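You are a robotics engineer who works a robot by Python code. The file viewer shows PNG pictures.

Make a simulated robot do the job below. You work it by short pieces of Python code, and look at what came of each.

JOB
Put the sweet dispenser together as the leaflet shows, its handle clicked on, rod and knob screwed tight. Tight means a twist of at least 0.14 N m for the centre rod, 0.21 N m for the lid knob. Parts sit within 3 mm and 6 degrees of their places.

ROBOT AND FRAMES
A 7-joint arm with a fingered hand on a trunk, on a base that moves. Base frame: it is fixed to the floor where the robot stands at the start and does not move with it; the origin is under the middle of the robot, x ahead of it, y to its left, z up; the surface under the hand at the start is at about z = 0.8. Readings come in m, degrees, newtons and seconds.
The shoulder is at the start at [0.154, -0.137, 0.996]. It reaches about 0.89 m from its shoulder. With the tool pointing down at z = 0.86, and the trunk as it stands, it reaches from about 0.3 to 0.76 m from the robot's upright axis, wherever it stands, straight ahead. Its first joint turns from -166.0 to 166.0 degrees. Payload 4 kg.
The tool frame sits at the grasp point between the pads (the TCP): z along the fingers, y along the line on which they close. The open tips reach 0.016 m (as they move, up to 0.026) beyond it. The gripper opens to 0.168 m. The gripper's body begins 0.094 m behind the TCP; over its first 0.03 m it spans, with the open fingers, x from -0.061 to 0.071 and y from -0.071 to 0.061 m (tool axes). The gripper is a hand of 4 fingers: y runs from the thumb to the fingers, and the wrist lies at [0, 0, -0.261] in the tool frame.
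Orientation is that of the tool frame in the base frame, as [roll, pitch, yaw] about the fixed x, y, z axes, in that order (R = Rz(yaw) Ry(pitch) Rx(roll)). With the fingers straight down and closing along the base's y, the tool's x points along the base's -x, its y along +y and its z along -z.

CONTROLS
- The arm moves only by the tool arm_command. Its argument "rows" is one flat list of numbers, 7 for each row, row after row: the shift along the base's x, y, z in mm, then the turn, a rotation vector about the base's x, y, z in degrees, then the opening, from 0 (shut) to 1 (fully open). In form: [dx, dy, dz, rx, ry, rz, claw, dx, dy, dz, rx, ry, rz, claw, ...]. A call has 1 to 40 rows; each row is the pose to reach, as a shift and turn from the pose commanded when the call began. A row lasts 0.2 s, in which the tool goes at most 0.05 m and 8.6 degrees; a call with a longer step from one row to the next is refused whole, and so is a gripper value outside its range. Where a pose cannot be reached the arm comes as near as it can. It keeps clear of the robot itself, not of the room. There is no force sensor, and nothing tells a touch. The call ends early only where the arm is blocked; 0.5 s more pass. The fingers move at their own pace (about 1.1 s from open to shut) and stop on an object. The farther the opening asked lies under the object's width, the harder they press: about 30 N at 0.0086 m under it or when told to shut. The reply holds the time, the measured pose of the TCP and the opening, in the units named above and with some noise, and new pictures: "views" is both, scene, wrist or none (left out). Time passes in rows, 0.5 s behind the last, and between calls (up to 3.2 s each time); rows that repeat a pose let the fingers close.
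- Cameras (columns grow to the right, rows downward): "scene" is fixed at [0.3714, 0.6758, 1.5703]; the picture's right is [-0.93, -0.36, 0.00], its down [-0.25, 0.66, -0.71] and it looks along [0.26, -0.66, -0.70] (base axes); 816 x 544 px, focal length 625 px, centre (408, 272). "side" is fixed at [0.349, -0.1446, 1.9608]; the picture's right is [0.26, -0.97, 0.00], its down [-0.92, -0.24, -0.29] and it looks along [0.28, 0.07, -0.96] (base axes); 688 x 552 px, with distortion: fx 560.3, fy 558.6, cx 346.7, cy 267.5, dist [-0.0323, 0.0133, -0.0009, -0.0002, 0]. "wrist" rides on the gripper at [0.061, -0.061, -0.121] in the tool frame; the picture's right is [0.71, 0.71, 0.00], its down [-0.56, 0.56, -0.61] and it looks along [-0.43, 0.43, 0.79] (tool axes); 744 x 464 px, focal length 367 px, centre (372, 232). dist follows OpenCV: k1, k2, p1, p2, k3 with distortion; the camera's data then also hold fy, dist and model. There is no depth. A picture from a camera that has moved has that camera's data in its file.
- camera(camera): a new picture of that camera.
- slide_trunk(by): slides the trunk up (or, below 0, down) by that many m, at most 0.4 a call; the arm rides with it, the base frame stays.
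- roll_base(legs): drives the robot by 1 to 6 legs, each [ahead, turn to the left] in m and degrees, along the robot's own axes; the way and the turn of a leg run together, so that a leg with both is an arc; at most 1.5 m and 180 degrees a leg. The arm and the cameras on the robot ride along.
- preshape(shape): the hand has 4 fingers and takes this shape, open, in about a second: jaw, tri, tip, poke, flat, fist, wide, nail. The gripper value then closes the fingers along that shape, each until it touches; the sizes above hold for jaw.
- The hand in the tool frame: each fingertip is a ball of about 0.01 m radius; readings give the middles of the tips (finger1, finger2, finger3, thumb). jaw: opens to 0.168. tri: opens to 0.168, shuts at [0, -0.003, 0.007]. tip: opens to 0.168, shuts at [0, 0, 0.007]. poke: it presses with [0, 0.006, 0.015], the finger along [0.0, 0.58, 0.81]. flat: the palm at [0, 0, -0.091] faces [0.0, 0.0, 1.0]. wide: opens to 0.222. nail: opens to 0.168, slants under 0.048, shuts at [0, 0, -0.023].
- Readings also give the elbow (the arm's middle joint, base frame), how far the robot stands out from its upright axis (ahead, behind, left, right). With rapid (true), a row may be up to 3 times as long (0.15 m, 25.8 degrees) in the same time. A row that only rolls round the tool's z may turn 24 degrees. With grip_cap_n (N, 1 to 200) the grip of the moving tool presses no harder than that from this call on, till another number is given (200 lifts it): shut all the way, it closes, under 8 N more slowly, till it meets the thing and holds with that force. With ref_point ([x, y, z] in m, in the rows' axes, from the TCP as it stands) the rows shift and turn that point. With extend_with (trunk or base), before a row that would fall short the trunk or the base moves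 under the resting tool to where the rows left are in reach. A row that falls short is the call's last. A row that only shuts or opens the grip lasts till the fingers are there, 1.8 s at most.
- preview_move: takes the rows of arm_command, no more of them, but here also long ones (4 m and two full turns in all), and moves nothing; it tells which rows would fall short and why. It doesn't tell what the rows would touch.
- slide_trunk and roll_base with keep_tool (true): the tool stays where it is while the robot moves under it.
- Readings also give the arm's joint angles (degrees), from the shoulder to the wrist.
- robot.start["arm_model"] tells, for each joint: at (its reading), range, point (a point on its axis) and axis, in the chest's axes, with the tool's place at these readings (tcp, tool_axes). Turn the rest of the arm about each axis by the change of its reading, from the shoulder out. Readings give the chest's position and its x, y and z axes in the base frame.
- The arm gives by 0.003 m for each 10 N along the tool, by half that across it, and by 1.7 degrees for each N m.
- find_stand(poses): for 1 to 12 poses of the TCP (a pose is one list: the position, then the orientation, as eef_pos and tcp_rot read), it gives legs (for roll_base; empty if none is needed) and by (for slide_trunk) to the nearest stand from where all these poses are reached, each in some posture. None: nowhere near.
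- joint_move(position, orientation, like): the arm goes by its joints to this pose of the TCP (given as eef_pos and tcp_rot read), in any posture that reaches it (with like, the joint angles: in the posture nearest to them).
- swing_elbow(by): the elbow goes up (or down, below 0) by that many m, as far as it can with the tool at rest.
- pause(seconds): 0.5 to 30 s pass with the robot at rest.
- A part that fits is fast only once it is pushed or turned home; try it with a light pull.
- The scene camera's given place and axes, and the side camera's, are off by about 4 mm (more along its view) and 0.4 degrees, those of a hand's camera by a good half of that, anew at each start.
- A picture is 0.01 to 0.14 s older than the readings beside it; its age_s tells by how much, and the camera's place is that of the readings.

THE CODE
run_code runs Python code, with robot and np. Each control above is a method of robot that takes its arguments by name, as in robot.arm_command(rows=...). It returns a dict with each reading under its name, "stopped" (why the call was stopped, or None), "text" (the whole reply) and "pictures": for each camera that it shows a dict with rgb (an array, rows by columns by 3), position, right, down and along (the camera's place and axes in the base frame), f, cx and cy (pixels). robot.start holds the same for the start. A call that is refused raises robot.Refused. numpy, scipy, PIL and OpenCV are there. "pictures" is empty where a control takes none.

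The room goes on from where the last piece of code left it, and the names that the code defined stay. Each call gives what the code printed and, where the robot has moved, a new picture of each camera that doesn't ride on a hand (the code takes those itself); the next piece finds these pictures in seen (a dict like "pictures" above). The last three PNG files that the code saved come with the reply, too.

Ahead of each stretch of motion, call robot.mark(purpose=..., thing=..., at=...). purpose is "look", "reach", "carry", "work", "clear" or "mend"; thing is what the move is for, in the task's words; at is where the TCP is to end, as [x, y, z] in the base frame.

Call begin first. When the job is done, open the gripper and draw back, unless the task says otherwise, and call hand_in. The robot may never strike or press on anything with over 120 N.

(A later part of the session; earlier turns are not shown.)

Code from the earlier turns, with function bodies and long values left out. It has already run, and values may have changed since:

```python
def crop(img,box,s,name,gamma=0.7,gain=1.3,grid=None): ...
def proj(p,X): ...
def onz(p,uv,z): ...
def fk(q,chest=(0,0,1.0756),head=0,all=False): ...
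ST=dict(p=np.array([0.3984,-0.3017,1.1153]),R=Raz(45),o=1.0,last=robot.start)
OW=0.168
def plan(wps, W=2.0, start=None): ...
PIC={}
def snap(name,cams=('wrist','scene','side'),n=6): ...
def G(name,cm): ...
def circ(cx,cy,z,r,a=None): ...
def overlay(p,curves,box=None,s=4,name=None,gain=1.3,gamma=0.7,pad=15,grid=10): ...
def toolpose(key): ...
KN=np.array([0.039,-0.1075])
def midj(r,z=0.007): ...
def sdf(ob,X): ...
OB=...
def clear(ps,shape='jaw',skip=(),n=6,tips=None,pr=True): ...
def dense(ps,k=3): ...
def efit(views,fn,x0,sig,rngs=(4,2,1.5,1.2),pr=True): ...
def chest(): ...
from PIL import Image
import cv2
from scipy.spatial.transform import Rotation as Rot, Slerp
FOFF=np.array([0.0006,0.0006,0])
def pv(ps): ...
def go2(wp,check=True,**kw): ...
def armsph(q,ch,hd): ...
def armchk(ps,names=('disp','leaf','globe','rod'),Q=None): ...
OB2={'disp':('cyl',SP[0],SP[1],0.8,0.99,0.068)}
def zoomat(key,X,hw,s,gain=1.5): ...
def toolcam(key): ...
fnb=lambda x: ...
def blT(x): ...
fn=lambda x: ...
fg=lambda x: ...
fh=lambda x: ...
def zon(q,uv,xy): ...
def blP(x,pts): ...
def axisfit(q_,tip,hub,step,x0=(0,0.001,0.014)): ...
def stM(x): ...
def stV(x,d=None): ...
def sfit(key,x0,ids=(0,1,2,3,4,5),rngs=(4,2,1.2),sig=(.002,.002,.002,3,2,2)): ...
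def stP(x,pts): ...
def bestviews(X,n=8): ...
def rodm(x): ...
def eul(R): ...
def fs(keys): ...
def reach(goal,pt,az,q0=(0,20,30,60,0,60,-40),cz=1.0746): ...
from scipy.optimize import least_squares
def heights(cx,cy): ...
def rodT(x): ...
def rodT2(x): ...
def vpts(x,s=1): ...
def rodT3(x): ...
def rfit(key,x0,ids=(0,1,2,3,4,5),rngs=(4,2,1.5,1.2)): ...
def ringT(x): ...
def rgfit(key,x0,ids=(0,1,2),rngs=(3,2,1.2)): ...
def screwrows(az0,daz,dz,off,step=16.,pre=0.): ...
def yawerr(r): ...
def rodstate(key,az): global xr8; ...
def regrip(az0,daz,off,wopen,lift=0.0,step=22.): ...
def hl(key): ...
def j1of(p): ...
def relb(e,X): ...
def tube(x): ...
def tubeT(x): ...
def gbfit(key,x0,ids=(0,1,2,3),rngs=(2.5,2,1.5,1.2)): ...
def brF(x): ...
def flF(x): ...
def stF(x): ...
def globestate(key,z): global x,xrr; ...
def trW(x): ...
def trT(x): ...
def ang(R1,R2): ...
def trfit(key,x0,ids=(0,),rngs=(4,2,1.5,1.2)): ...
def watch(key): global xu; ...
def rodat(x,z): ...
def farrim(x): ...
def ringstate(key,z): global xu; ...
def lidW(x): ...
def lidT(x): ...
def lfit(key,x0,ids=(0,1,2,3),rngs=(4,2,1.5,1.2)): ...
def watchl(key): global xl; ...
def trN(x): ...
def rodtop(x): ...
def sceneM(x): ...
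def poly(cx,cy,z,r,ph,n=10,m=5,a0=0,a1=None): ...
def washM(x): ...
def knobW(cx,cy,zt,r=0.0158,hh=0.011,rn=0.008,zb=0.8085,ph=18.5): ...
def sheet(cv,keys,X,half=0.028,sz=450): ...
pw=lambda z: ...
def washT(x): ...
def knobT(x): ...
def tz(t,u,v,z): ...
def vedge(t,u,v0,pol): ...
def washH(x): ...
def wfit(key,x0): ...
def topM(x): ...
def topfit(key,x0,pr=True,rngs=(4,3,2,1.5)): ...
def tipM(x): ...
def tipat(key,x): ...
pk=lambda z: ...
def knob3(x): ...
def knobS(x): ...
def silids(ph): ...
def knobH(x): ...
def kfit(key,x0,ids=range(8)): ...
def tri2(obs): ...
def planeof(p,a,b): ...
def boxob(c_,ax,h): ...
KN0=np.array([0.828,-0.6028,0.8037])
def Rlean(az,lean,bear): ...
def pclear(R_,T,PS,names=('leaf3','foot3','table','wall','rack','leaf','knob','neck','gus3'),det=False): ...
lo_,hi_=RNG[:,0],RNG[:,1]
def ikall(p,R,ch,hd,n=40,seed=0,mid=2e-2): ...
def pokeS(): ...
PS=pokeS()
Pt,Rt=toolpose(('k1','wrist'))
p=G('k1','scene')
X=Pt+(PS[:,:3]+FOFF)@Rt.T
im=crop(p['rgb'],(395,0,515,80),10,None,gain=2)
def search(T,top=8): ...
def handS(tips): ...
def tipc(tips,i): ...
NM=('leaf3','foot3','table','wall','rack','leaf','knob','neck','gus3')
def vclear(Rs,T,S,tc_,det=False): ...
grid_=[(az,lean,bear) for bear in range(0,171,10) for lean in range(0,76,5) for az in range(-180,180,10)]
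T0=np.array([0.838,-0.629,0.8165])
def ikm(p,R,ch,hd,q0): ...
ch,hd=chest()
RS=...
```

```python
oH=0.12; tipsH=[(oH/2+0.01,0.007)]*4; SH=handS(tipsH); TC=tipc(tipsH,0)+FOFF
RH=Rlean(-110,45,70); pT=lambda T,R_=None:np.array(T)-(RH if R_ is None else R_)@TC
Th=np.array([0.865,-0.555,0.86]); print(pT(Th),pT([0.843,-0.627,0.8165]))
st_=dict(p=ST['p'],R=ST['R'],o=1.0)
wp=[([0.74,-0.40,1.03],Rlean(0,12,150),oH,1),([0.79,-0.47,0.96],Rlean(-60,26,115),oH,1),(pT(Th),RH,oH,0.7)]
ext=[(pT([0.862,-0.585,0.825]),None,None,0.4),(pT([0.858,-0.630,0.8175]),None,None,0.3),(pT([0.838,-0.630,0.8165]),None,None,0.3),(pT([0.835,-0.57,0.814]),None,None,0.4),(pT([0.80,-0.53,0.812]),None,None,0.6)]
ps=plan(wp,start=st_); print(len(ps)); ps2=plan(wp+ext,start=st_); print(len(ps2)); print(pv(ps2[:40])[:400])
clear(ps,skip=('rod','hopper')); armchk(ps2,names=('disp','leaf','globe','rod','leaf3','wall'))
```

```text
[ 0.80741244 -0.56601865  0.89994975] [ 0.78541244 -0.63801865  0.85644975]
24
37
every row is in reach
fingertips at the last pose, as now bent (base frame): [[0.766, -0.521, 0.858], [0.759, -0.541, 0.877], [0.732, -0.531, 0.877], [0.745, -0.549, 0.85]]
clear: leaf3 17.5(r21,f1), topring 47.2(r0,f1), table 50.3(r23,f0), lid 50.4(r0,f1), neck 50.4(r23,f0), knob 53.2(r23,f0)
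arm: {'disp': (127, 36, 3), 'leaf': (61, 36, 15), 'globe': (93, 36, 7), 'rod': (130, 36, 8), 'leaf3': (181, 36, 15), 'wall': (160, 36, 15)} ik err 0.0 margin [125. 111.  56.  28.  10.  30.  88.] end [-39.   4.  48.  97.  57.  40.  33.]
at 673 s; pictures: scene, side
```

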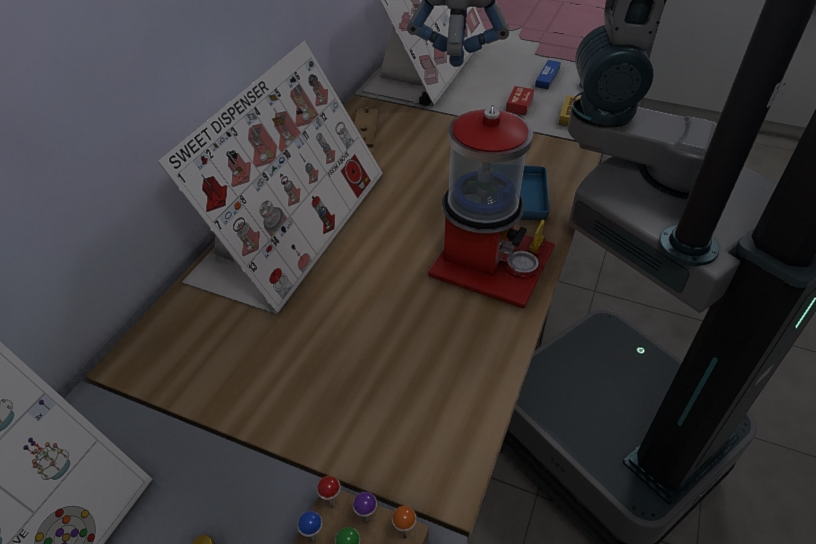

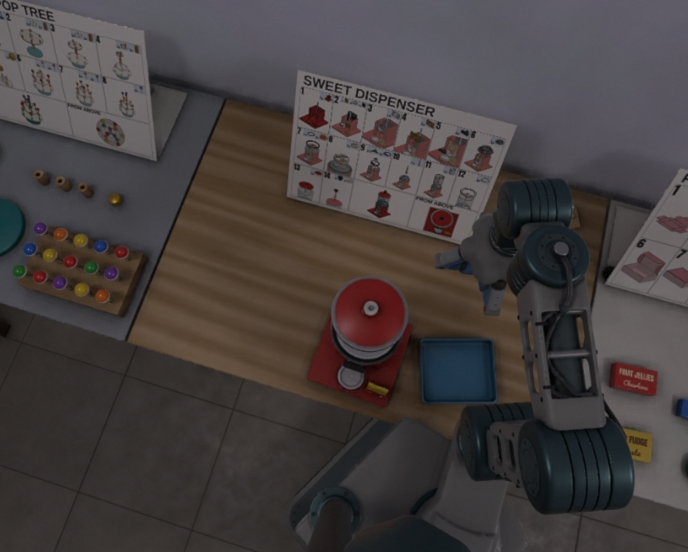

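```python
def pathclear(ps,S=None,names=NM):
    best={}
    for k,(p_,R_,o_) in enumerate(ps):
        S_h=handS([(o_*OW/2+0.01,0.007)]*4) if S is None else S; X=p_+(S_h[:,:3]+FOFF)@R_.T
        for n in names:
            d=sdf(OB[n],X)-S_h[:,3]; i=d.argmin()
            if n not in best or d[i]<best[n][0]: best[n]=(d[i],k,int(S_h[i,4]))
    print({n:(round(float(v[0])*1e3,1),v[1],v[2]) for n,v in best.items() if v[0]<0.04})
Th=np.array([0.858,-0.545,0.855])
wp=[([0.735,-0.39,1.03],Rlean(0,12,150),oH,0.9),([0.78,-0.46,0.96],Rlean(-60,26,115),oH,0.9),(pT(Th),RH,oH,0.7)]
pathclear(plan(wp,start=st_)); pathclear(plan(ext[:3],start=dict(p=pT(Th),R=RH,o=oH/OW)))
r=robot.preshape(shape='jaw'); ST['last']=r; ST['o']=1.0; print(r['fingertips'],r['opening'])
r=go2(wp); print(r['fingertips'])
snap('k2')
def boxlines(ob):
    _,c_,R_,h=ob; P_=lambda s:c_+R_@(h*s); out=[]
    for ax in range(3):
        for s1 in(-1,1):
            for s2 in(-1,1):
                s=np.zeros(3); s[(ax+1)%3]=s1; s[(ax+2)%3]=s2; a=s.copy(); b=s.copy(); a[ax]=-1; b[ax]=1
                out.append(np.linspace(P_(a),P_(b),30))
    return out
def front(p,cv): 
    out=[]
    for c_ in cv:
        m=(c_-p['position'])@np.array(p['along'])>0.03
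        if m.sum()>1: out.append(c_[m])
    return out
p=G('k2','wrist')
kc=[circ(*KN0,0.0158),circ(KN0[0],KN0[1],KN0[2]+0.011,0.0158),circ(KN0[0],KN0[1],KN0[2]+0.0255,0.008)]
Image.fromarray(overlay(p,front(p,boxlines(OB['leaf3'])+boxlines(OB['foot3'])+kc),box=(0,0,744,464),s=1.9,grid=40)).save('a.png')
Image.fromarray(zoomat(('k2','wrist'),KN0+[0,0,0.012],60,8,gain=2)).save('b.png')
```

```text
{'leaf3': (20.2, 23, 1)}
{'leaf3': (0.7, 5, 1), 'foot3': (2.6, 9, 0), 'table': (6.8, 9, 0), 'knob': (-0.2, 9, 0), 'neck': (3.4, 9, 0), 'gus3': (22.9, 6, 1)}
[[0.0866, -0.0003, 0.0076], [0.0, 0.0852, 0.0081], [-0.0868, -0.0006, 0.0086], [-0.0005, -0.0919, 0.0067]] 0.1642
t 678.8 pos [0.8016, -0.5575, 0.8954] open 0.1207 q [-34.0, -2.1, 58.3, 66.7, 76.1, 48.9, 6.5] err [ 1.2 -1.5  0.5] 0.25
[[0.0698, -0.0002, 0.0068], [0.0003, 0.0697, 0.007], [-0.0701, -0.0007, 0.0066], [-0.0005, -0.0698, 0.0075]]
at 679 s; pictures: scene, side, a.png, b.png
```

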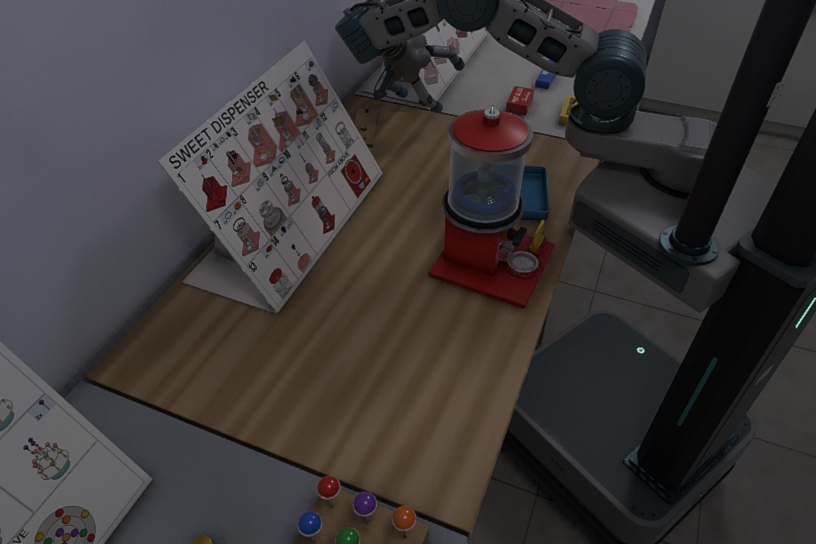

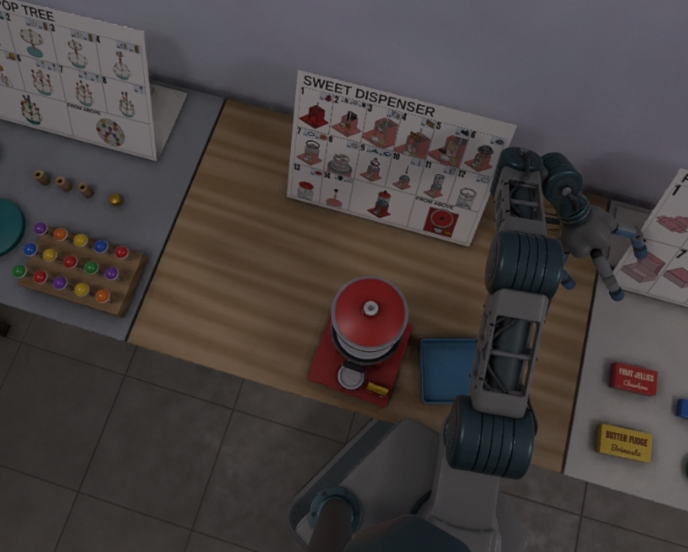

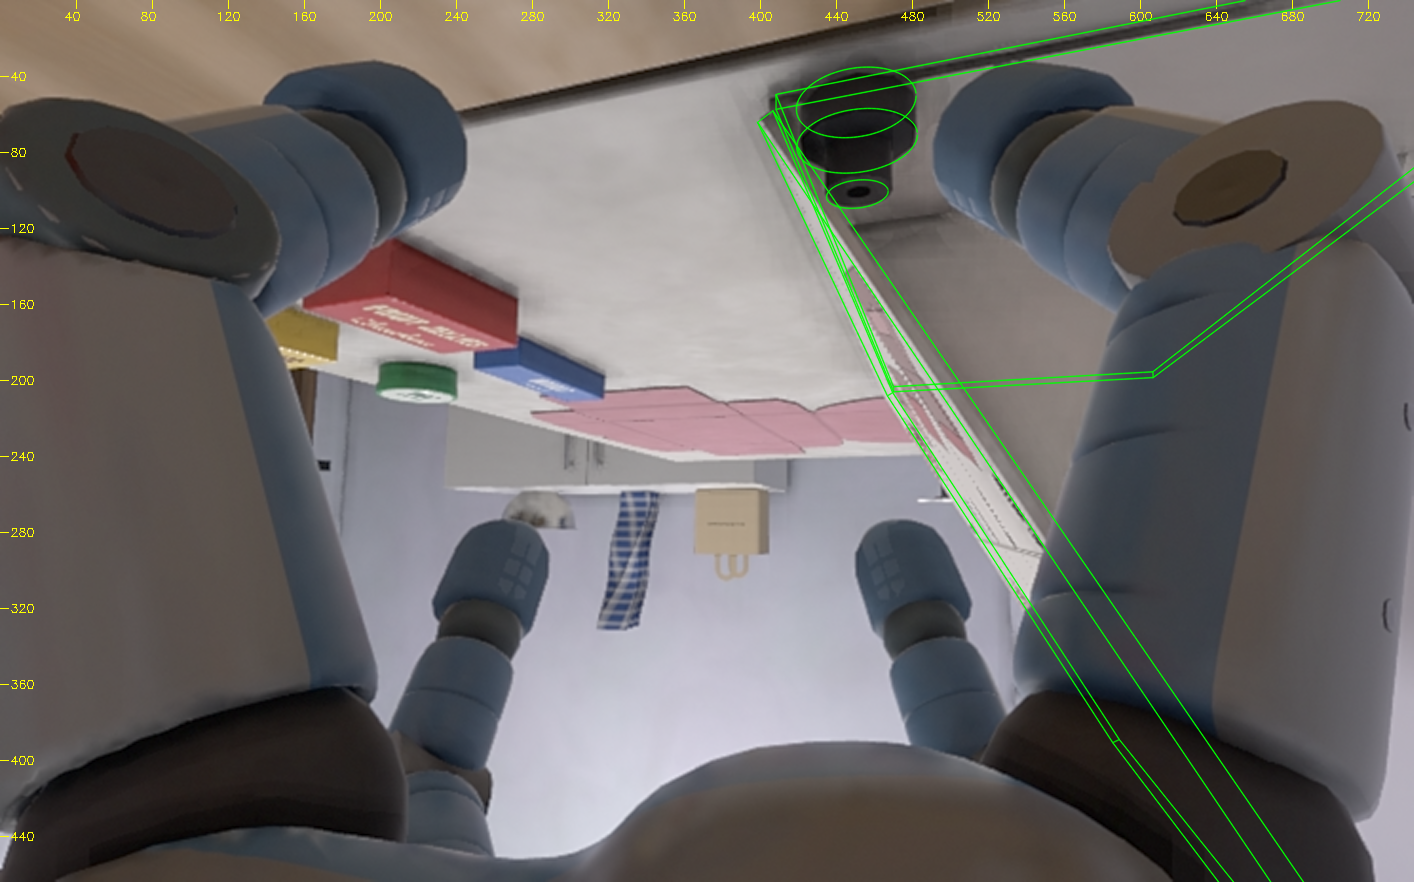

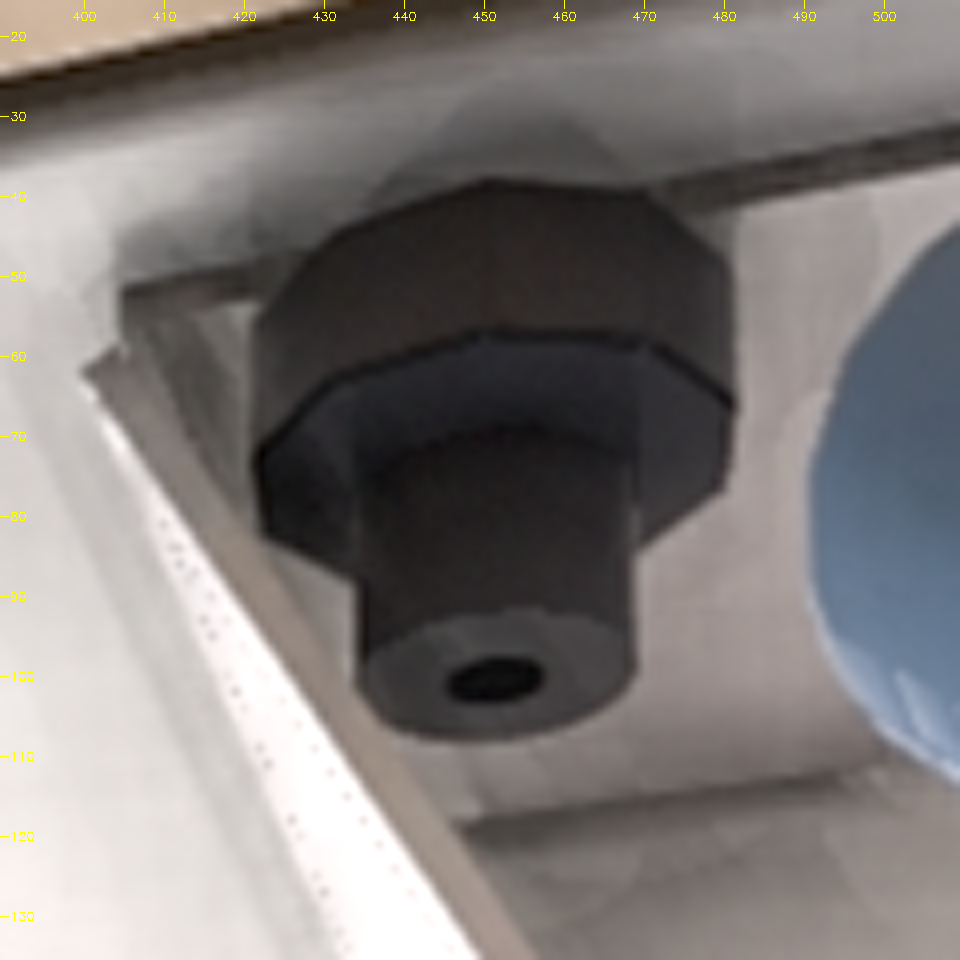

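```python
p=G('k2','wrist'); bc=np.degrees(np.arctan2(*(np.array(p['position'])-KN0)[1::-1])); print(bc)
def knobU(x):
    cx,cy,z0,ph,r,hh,rn,ht,ri=x; ks_=[k for k in range(10)]
    return poly(cx,cy,z0+0.001,r,ph,m=7)+poly(cx,cy,z0+hh-0.0005,r,ph,m=7)+[circ(cx,cy,z0+ht,rn,np.arange(0,360,12)),circ(cx,cy,z0+ht,ri,np.arange(0,360,20))]+[np.array([[cx+rn*np.cos(np.radians(bc+s*87)),cy+rn*np.sin(np.radians(bc+s*87)),z0+t] for t in np.linspace(0.019,0.024,5)]) for s in(-1,1)]
c0=onz(p,(450.5,37.7),KN0[2]+0.001); ph=np.degrees(np.arctan2(c0[1]-KN0[1],c0[0]-KN0[0])); print(ph)
x=efit([(p,[0,1,8,9,10,11,18,19,20,21,22,23])],knobU,[KN0[0],KN0[1],KN0[2],ph,0.0158,0.012,0.009,0.026,0.003],[.003,.003,.0005,3,.0002,.002,.001,.002,.001],rngs=(3,2,1.5,1.2)); print((x*1e3).round(2))
Image.fromarray(overlay(p,knobU(x),box=(400,20,500,120),s=9,gain=2.5,grid=10)).save('a.png')
KN0=x[:3].copy(); KD=x[4:].copy()
OB['knob']=('cyl',KN0[0],KN0[1],KN0[2],KN0[2]+KD[1],KD[0]); OB['neck']=('cyl',KN0[0],KN0[1],KN0[2],KN0[2]+KD[3],KD[2])
def clr(T,R_=None,names=('leaf3','knob','neck','foot3','table')):
    R_=RH if R_ is None else R_; X=pT(T,R_)+(SH[:,:3]+FOFF)@R_.T; return [(sdf(OB[n],X)-SH[:,3]).min() for n in names]
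for z in (0.8175,0.824):
    print('z',z,'   x=',np.arange(0.832,0.861,0.004).round(3))
    for y in np.arange(-0.57,-0.641,-0.006): print(round(y,3),' '.join('%4.0f/%-4.0f'%(clr([x_,y,z])[0]*1e3,min(clr([x_,y,z])[1:3])*1e3) for x_ in np.arange(0.832,0.861,0.004)))
```

```text
82.53889529218853
80.42998494670444
efit med px 0.13 [(0, 7, 0.1), (1, 7, -0.3), (8, 7, -0.6), (9, 7, 0.1), (10, 7, -0.1), (11, 7, 0.0), (18, 7, 0.1), (19, 7, -0.0), (20, 28, -0.0), (21, 18, 0.0), (22, 5, 0.1), (23, 5, 0.0)]
[  828.35  -603.32   803.66 82242.93    15.76    10.63     8.76    24.61     3.13]
z 0.8175    x= [0.832 0.836 0.84  0.844 0.848 0.852 0.856 0.86 ]
-0.57   21/8      20/9      17/10     13/11     10/13      6/15      3/18     -1/20  
-0.576   16/2      18/3      17/4      13/6      10/8       6/10      3/13     -1/16  
-0.582   11/-4     14/-3     17/-1     13/1      10/3       6/6       3/9      -1/12  
-0.588    8/-7     11/-7     14/-5     13/-3     10/-0      6/3       3/6      -1/9   
-0.594    5/-9      9/-7     12/-7     13/-6      9/-3      6/-0      3/4      -1/7   
-0.6    5/-14     8/-11    12/-7     13/-7      9/-5      6/-1      2/2      -1/6   
-0.606    4/-14     8/-11    11/-7     13/-7      9/-5      6/-2      2/2      -1/6   
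-0.612    5/-13     8/-9     11/-7     13/-6      9/-4      6/-0      2/3      -1/7   
-0.618    5/-10     8/-7     12/-6     13/-4      9/-1      6/2       2/6      -1/9   
-0.624    5/-6      8/-4     12/-3     12/-1      9/2       6/5       2/8      -1/12  
-0.63    5/-2      6/-1      8/1      10/3       9/6       5/8       2/11     -1/15  
-0.636   -1/2       1/4       3/5       4/7       6/10      5/12      2/15     -2/18  
z 0.824    x= [0.832 0.836 0.84  0.844 0.848 0.852 0.856 0.86 ]
-0.57   19/10     21/11     20/12     16/13     13/15     10/17      6/19      3/22  
-0.576   14/5      16/6      18/7      16/8      13/10      9/12      6/15      3/18  
-0.582    9/1      11/2      14/3      16/4      13/6       9/9       6/11      2/14  
-0.588    5/-3      8/-2     11/0      14/1      13/3       9/6       6/8       2/11  
-0.594    2/-9      6/-7      9/-4     13/-1     13/1       9/3       6/6       2/10  
-0.6    1/-14     5/-11     8/-7     12/-3     13/0       9/2       6/5       2/9   
-0.606    1/-14     5/-11     8/-7     12/-3     13/0       9/2       6/5       2/9   
-0.612    1/-12     5/-9      8/-5     12/-1     12/1       9/3       6/6       2/9   
-0.618    1/-9      5/-6      8/-3     12/1      12/3       9/5       5/8       2/11  
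-0.624    1/-5      5/-2      8/1      12/4      12/6       9/8       5/11      2/14  
-0.63    1/-0      5/2       6/4       8/7      10/9       9/11      5/14      2/17  
-0.636   -2/5      -1/6       1/9       3/11      4/13      6/15      5/17      2/20
at 679 s; pictures: a.png
```

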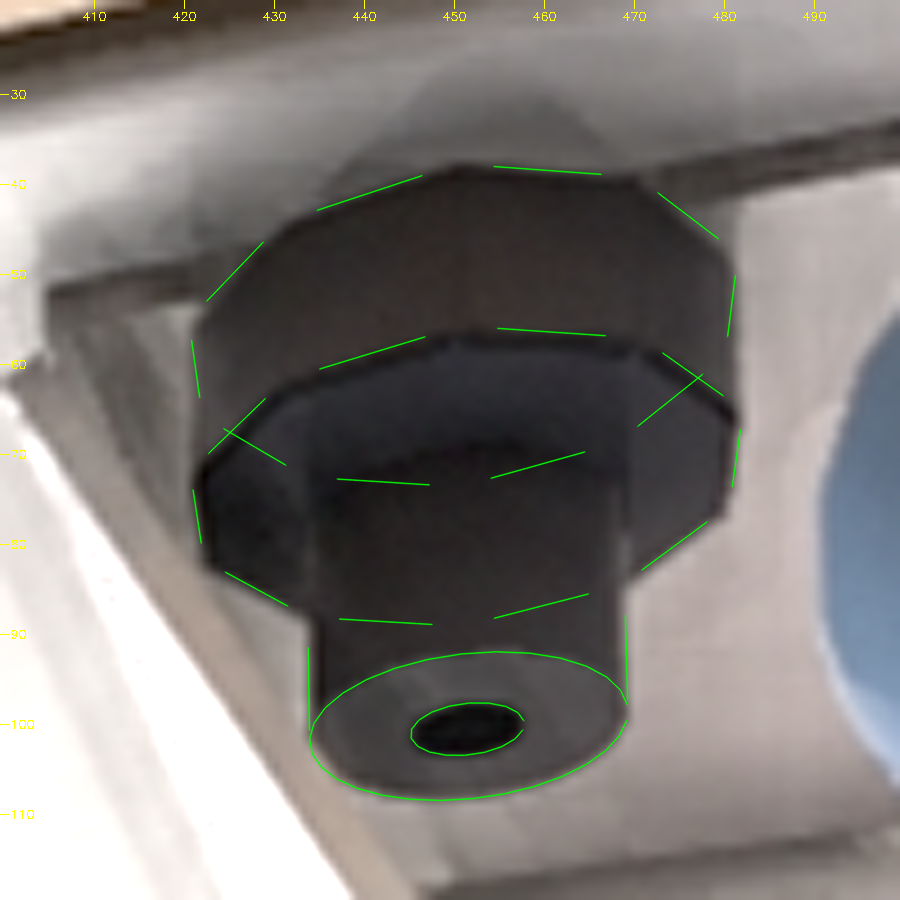

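```python
wp=[(pT([0.851,-0.572,0.829]),None,None,0.3),(pT([0.851,-0.626,0.827]),None,None,0.2),(pT([0.847,-0.633,0.820]),None,None,0.12),(pT([0.837,-0.633,0.817]),None,None,0.1)]
ps=plan(wp); pathclear(dense(ps)[3:])
r=go2(wp[:1]); snap('k3',cams=('wrist',),n=3)
def showk(key,kn=None,box=(330,20,630,260),s=4):
    p=G(key,'wrist'); kn=KN0 if kn is None else kn
    kc=[circ(*kn,0.0158),circ(kn[0],kn[1],kn[2]+KD[3],KD[2])]
    Pt,Rt=toolpose((key,'wrist')); print('hook tip',(Pt+Rt@TC).round(4),'cmd',(ST['p']+ST['R']@TC).round(4))
    return overlay(p,front(p,boxlines(OB['leaf3'])[:4]+kc),box=box,s=s,grid=20,gain=1.6)
Image.fromarray(showk('k3')).save('a.png')
```

```text
{'leaf3': (4.2, 44, 0), 'foot3': (3.1, 44, 0), 'table': (7.3, 44, 0), 'knob': (1.6, 44, 0), 'neck': (3.3, 44, 0), 'gus3': (27.1, 32, 1)}
t 680.1 pos [0.795, -0.5843, 0.8678] open 0.1207 q [-32.4, -0.6, 58.1, 73.2, 67.9, 44.9, 14.3] err [ 1.6 -1.3 -1.1] 0.31
hook tip [ 0.8511 -0.5721  0.8271] cmd [ 0.851 -0.572  0.829]
at 680 s; pictures: scene, side, a.png
```

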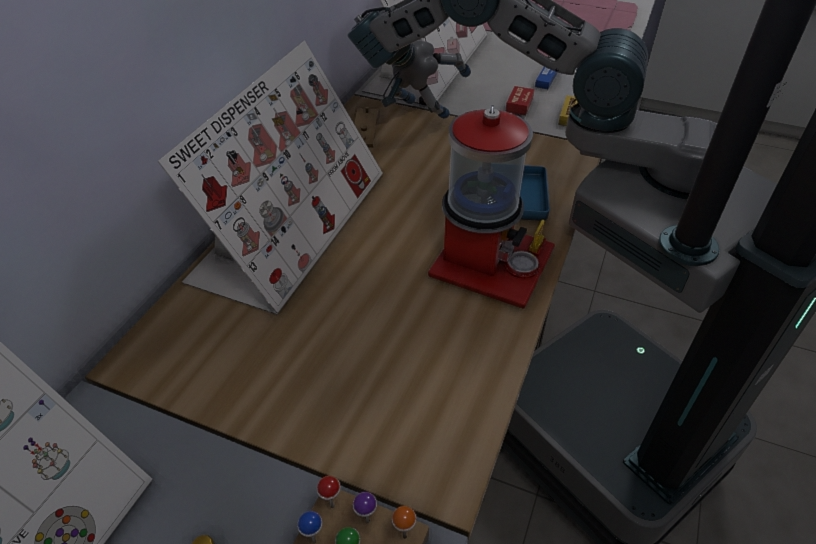

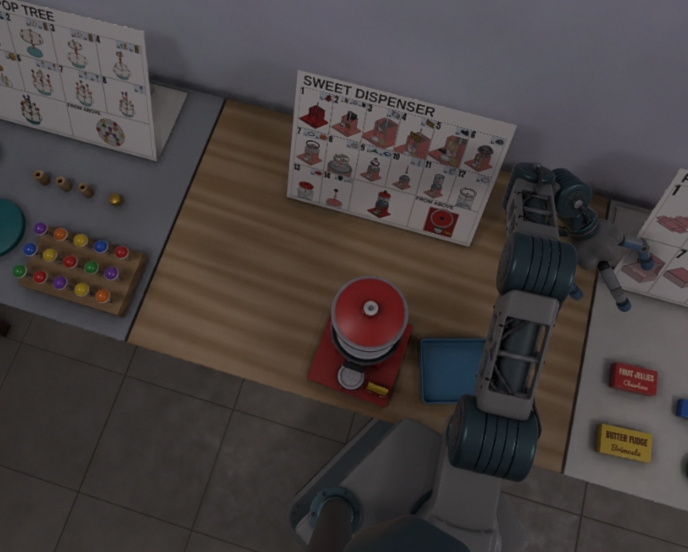

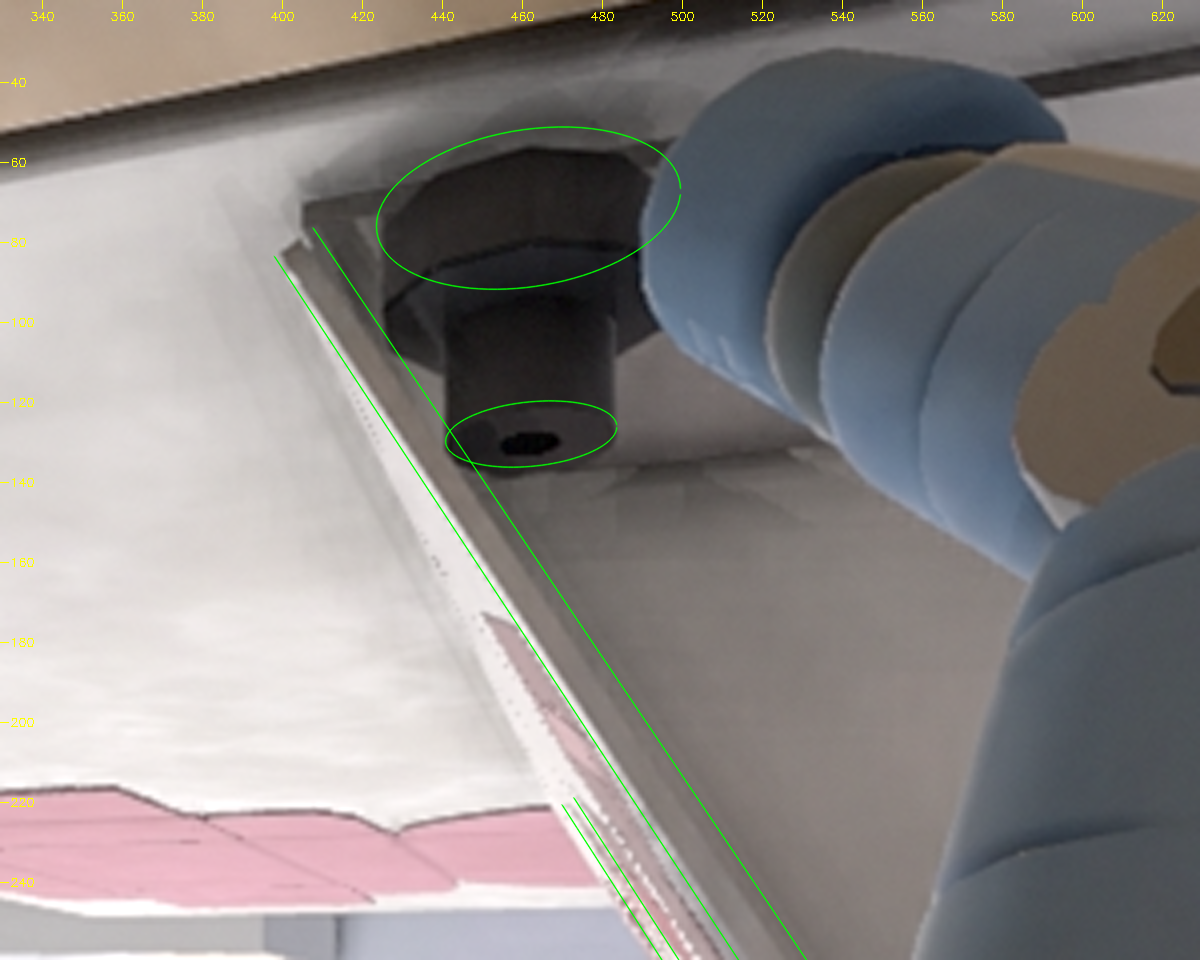

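```python
tc=toolcam('k3'); im=crop(tc['rgb'],(440,0,744,260),4,None,gain=1.6)
for s_ in SH:
    if s_[4]==0 and s_[2]>-0.05:
        x_=s_[:3]; uv=proj(tc,x_[None])[0]; v=x_-tc['position']; d=np.linalg.norm(v); v/=d; a=np.cross(v,[0,0,1.]); a/=np.linalg.norm(a); b=np.cross(v,a); t=np.radians(np.arange(0,361,10))
        q=proj(tc,x_+s_[3]*(np.cos(t)[:,None]*a+np.sin(t)[:,None]*b)); cv2.polylines(im,[((q-[440,0]+.5)*4).astype(np.int32)],False,(0,255,0),1)
Image.fromarray(im).save('a.png')
```

```text
at 680 s; pictures: a.png
```

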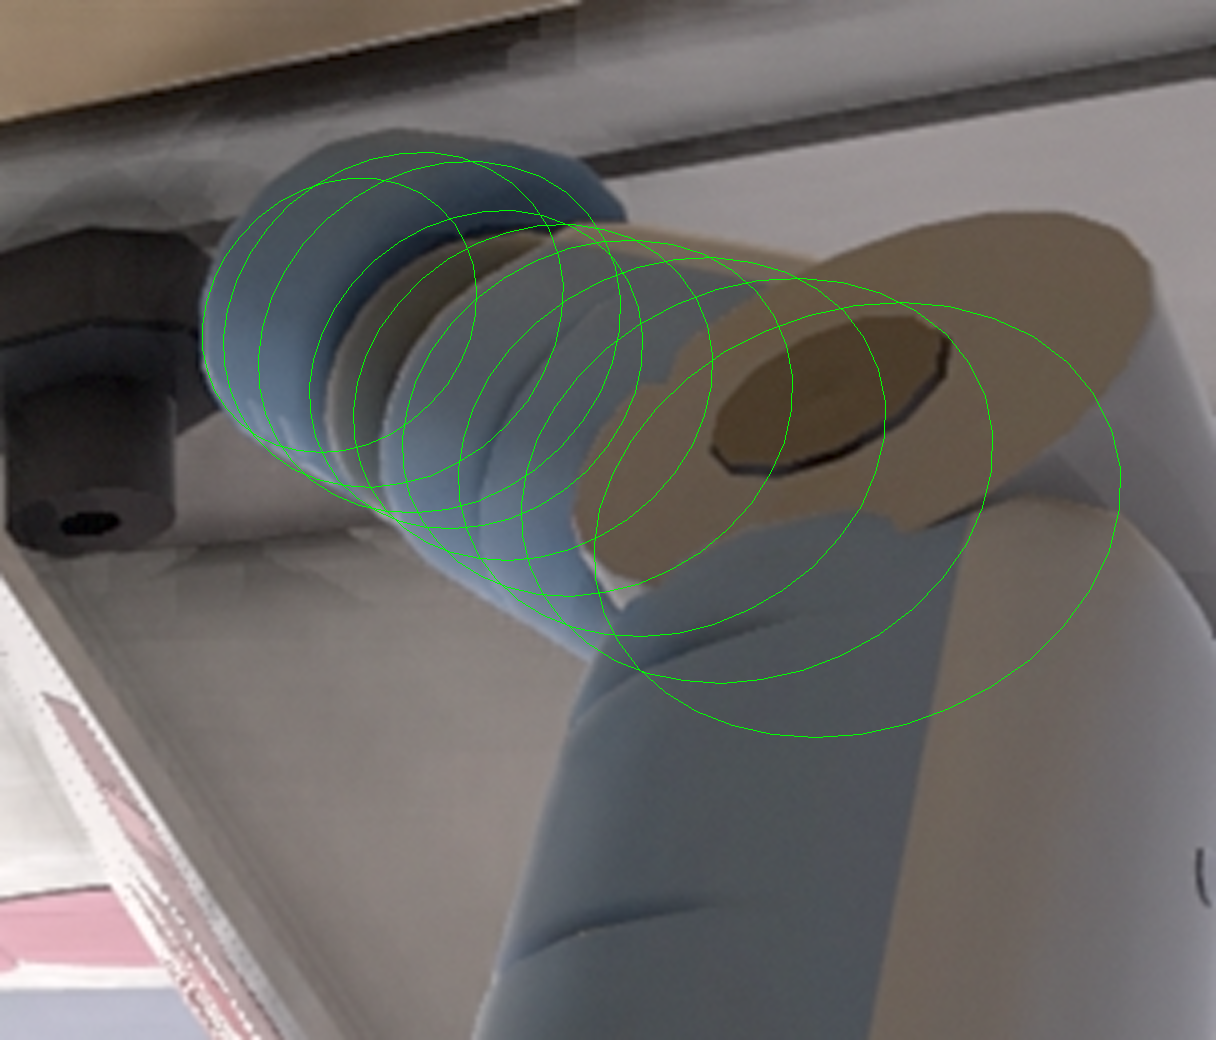

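```python
wp=[(pT([0.8515,-0.626,0.828]),None,None,0.2),(pT([0.847,-0.633,0.821]),None,None,0.12),(pT([0.8375,-0.633,0.8185]),None,None,0.1)]
r=go2(wp); print(r['fingertips']); snap('k4',cams=('wrist',),n=3)
Image.fromarray(showk('k4',box=(400,0,700,240))).save('a.png')
```

```text
t 683.0 pos [0.7806, -0.6445, 0.8575] open 0.1207 q [-28.2, 1.9, 57.0, 77.1, 62.5, 39.6, 15.2] err [ 0.7 -0.5 -0.9] 0.31
[[0.0698, -0.0002, 0.0068], [0.0003, 0.0697, 0.007], [-0.0701, -0.0007, 0.0066], [-0.0005, -0.0698, 0.0075]]
hook tip [ 0.8383 -0.6309  0.8176] cmd [ 0.8375 -0.633   0.8185]
at 683 s; pictures: scene, side, a.png
```

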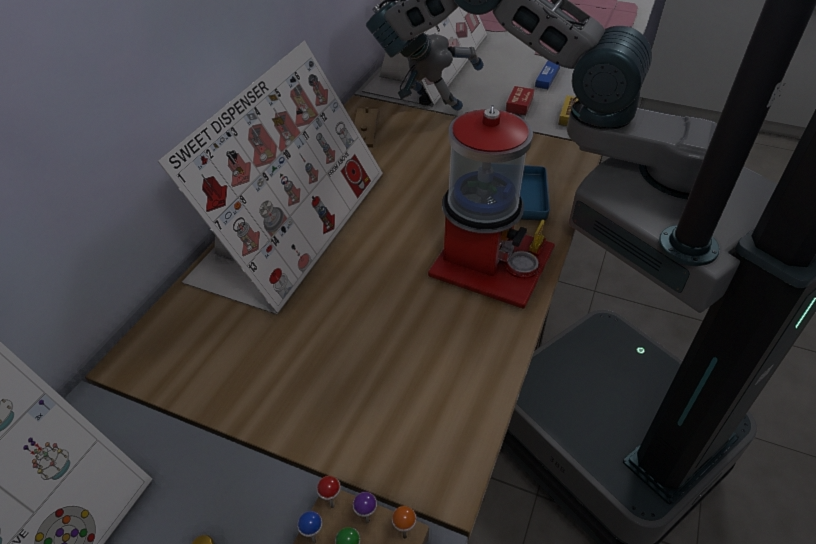

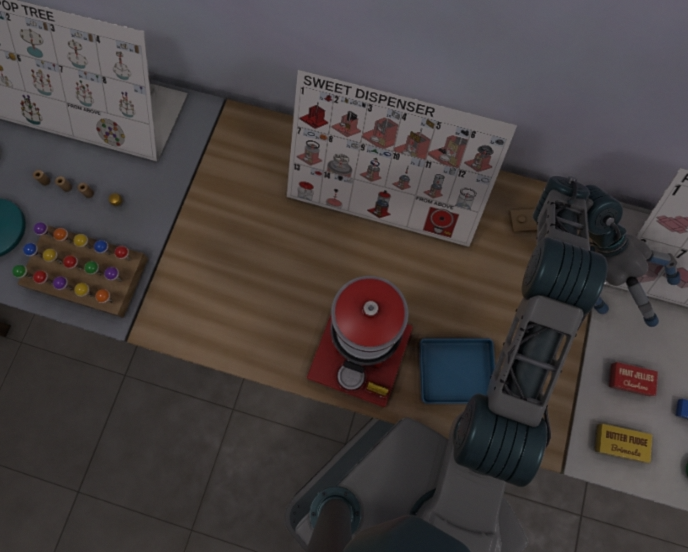

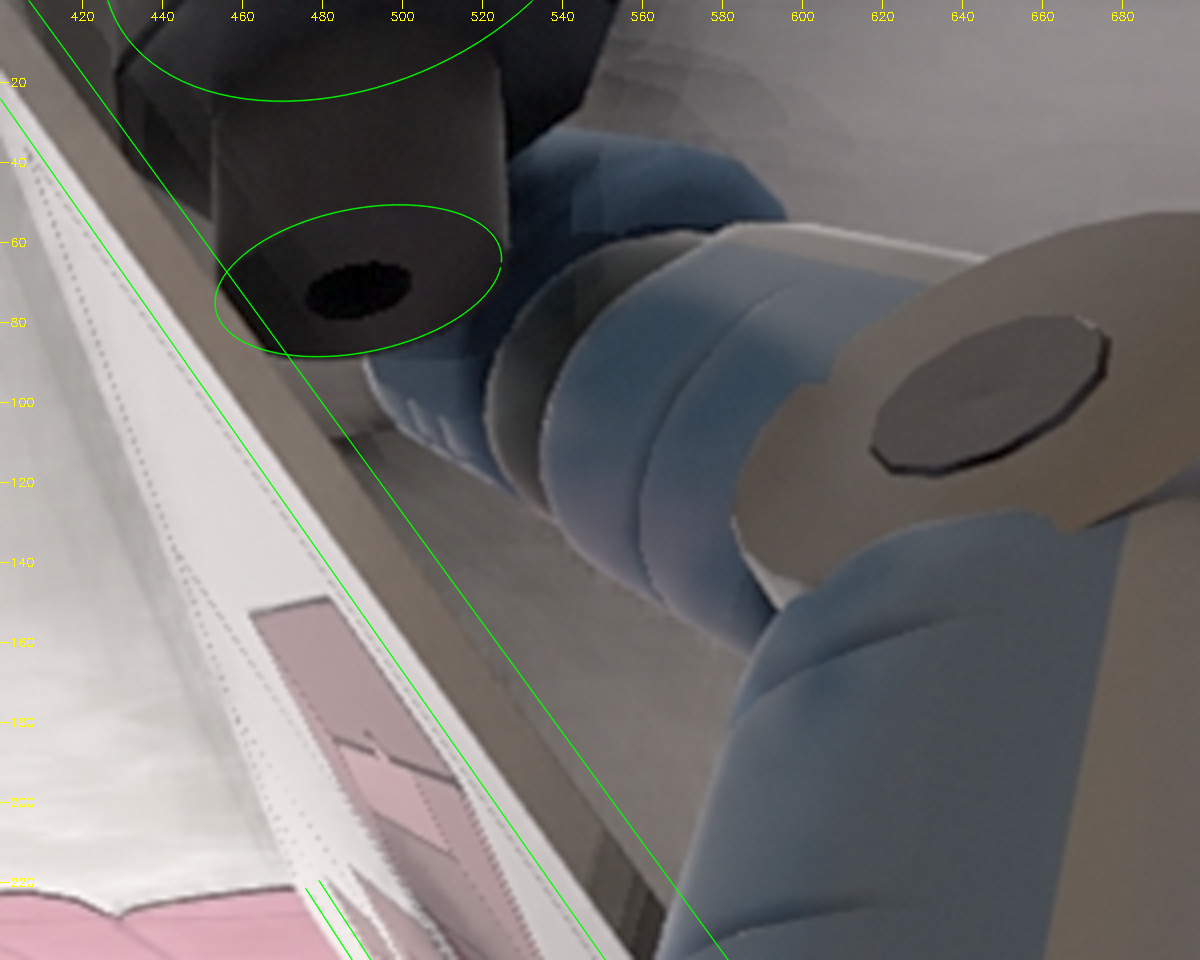

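```python
wp=[(pT([0.8335,-0.631,0.8178]),None,None,0.08),(pT([0.8335,-0.609,0.8178]),None,None,0.08)]
r=go2(wp); print(r['fingertips']); snap('k5',n=4)
Image.fromarray(showk('k5',box=(400,0,700,240))).save('a.png')
Image.fromarray(zoomat(('k5','scene'),[0.828,-0.585,0.815],25,14,gain=2.2)).save('b.png')
```

```text
t 685.3 pos [0.777, -0.6216, 0.8568] open 0.1207 q [-30.2, 1.6, 55.6, 80.3, 62.0, 40.2, 18.3] err [ 1.1 -1.6 -0.9] 0.31
[[0.0698, -0.0002, 0.0068], [0.0003, 0.0697, 0.007], [-0.0701, -0.0007, 0.0066], [-0.0005, -0.0698, 0.0075]]
hook tip [ 0.835  -0.6078  0.8165] cmd [ 0.8335 -0.609   0.8178]
at 685 s; pictures: scene, side, a.png, b.png
```

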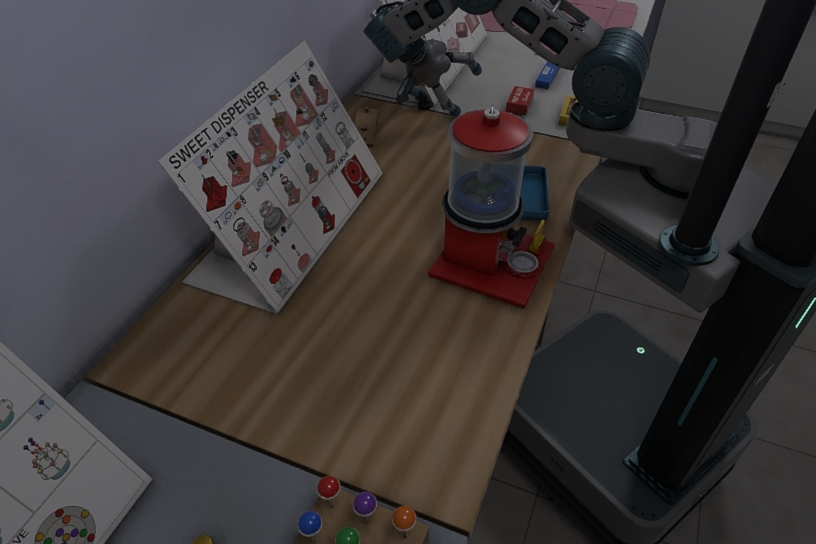

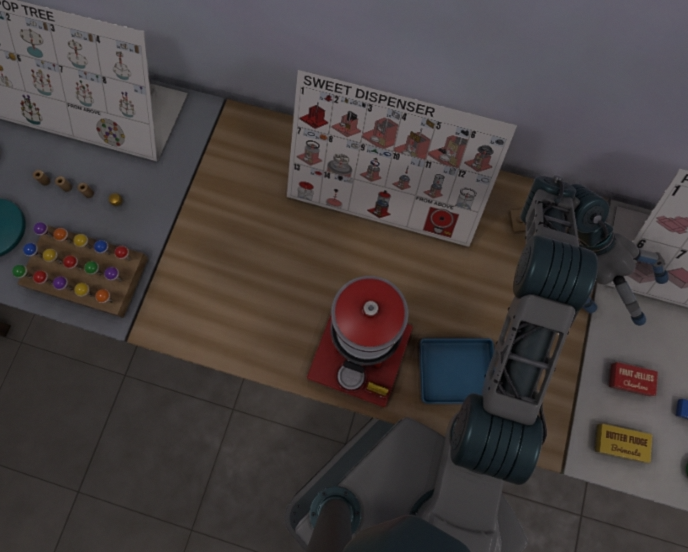

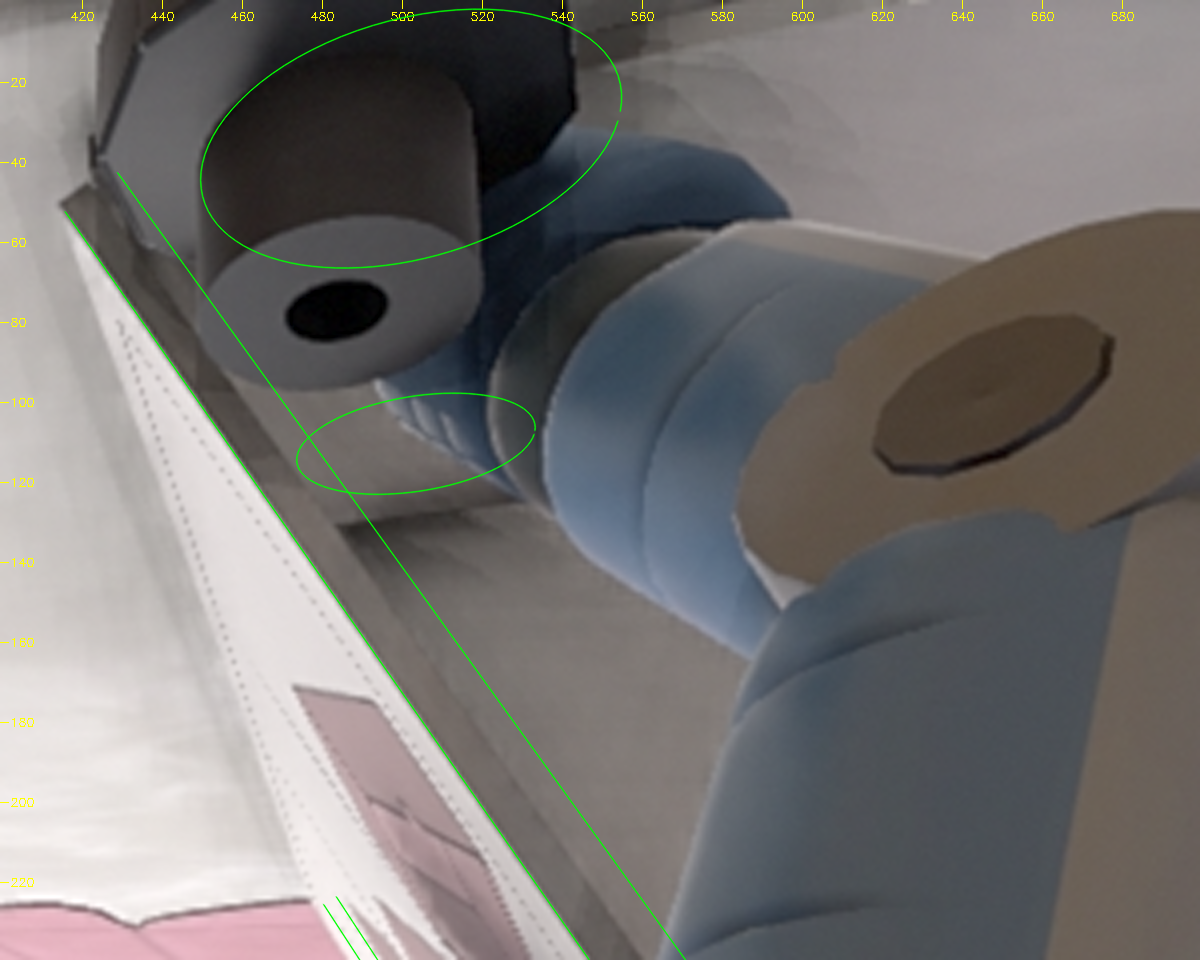

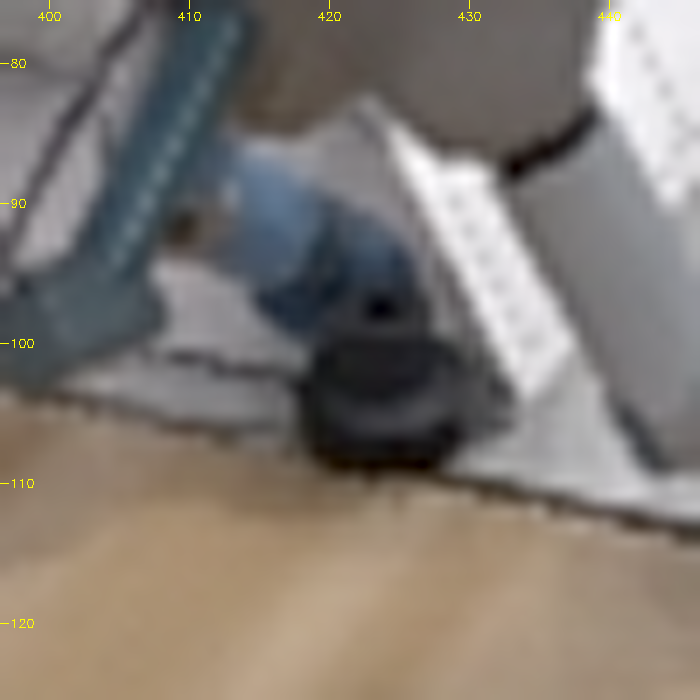

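```python
def neckM(x):
    R_=Rot.from_rotvec(np.radians([x[3],x[4],0])).as_matrix(); return [x[:3]+circ(0,0,0,KD[2],np.arange(0,360,12))@R_.T,x[:3]+circ(0,0,0,KD[4],np.arange(0,360,20))@R_.T]
def neckfit(key,uv,z,tilt=(0,0),sig=10):
    p=G(key,'wrist'); x=efit([(p,[0,1])],neckM,np.r_[onz(p,uv,z),tilt],[.005,.005,.004,sig,sig],rngs=(6,4,2,1.5)); R_=Rot.from_rotvec(np.radians([x[3],x[4],0])).as_matrix()
    print(key,'neck top',x[:3].round(4),'tilt',x[3:].round(1),'head base',(x[:3]-R_[:,2]*KD[3]).round(4)); return x,overlay(p,neckM(x),s=8,gain=2,pad=20)
x,im=neckfit('k5',(483.5,76.5),0.826,(-9,0)); Image.fromarray(im).save('a.png')
```

```text
efit med px 0.1 [(0, 26, -0.0), (1, 18, 0.2)]
k5 neck top [ 0.8239 -0.5801  0.8288] tilt [-6.6  0.3] head base [ 0.8238 -0.5829  0.8043]
at 685 s; pictures: a.png
```

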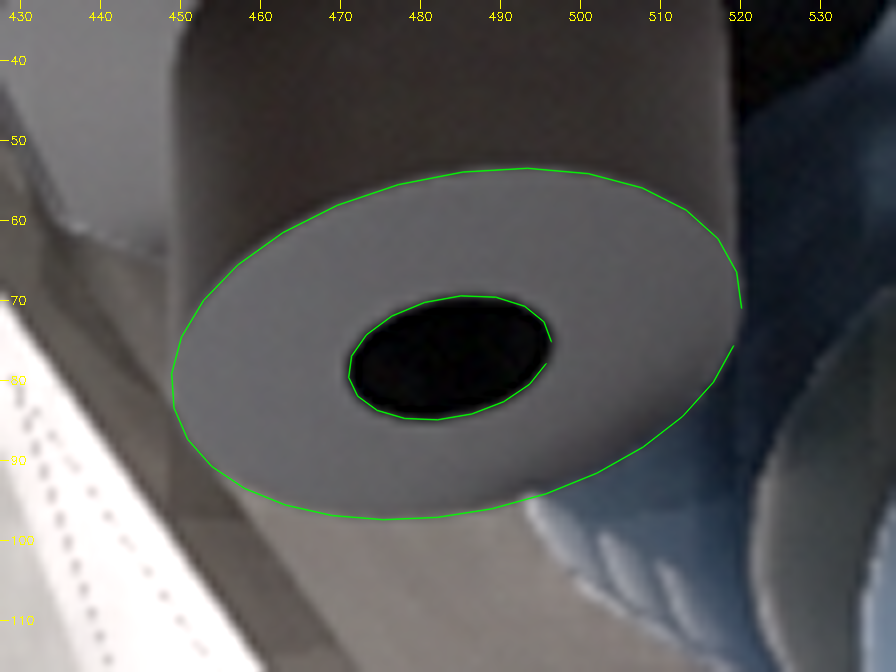

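```python
wp=[(pT([0.8305,-0.598,0.8178]),None,None,0.08),(pT([0.824,-0.585,0.8170]),None,None,0.1),(pT([0.816,-0.572,0.8140]),None,None,0.1)]
pathclear(dense(plan(wp))[3:],names=('leaf3','foot3','table','rack'))
r=go2(wp); snap('k6',cams=('wrist',),n=4)
print((toolpose(('k6','wrist'))[0]+toolpose(('k6','wrist'))[1]@TC).round(4))
Image.fromarray(crop(PIC['k6','wrist']['rgb'],(400,0,700,240),4,None,gain=1.6,grid=20)).save('a.png')
```

```text
{'leaf3': (2.3, 15, 0), 'foot3': (3.8, 10, 0), 'table': (4.3, 35, 0)}
t 688.3 pos [0.7585, -0.5828, 0.8521] open 0.1207 q [-33.9, 2.0, 51.5, 90.0, 59.2, 39.6, 26.3] err [ 0.1  0.2 -1.8] 0.31
[ 0.8166 -0.57    0.8128]
at 688 s; pictures: scene, side, a.png
```

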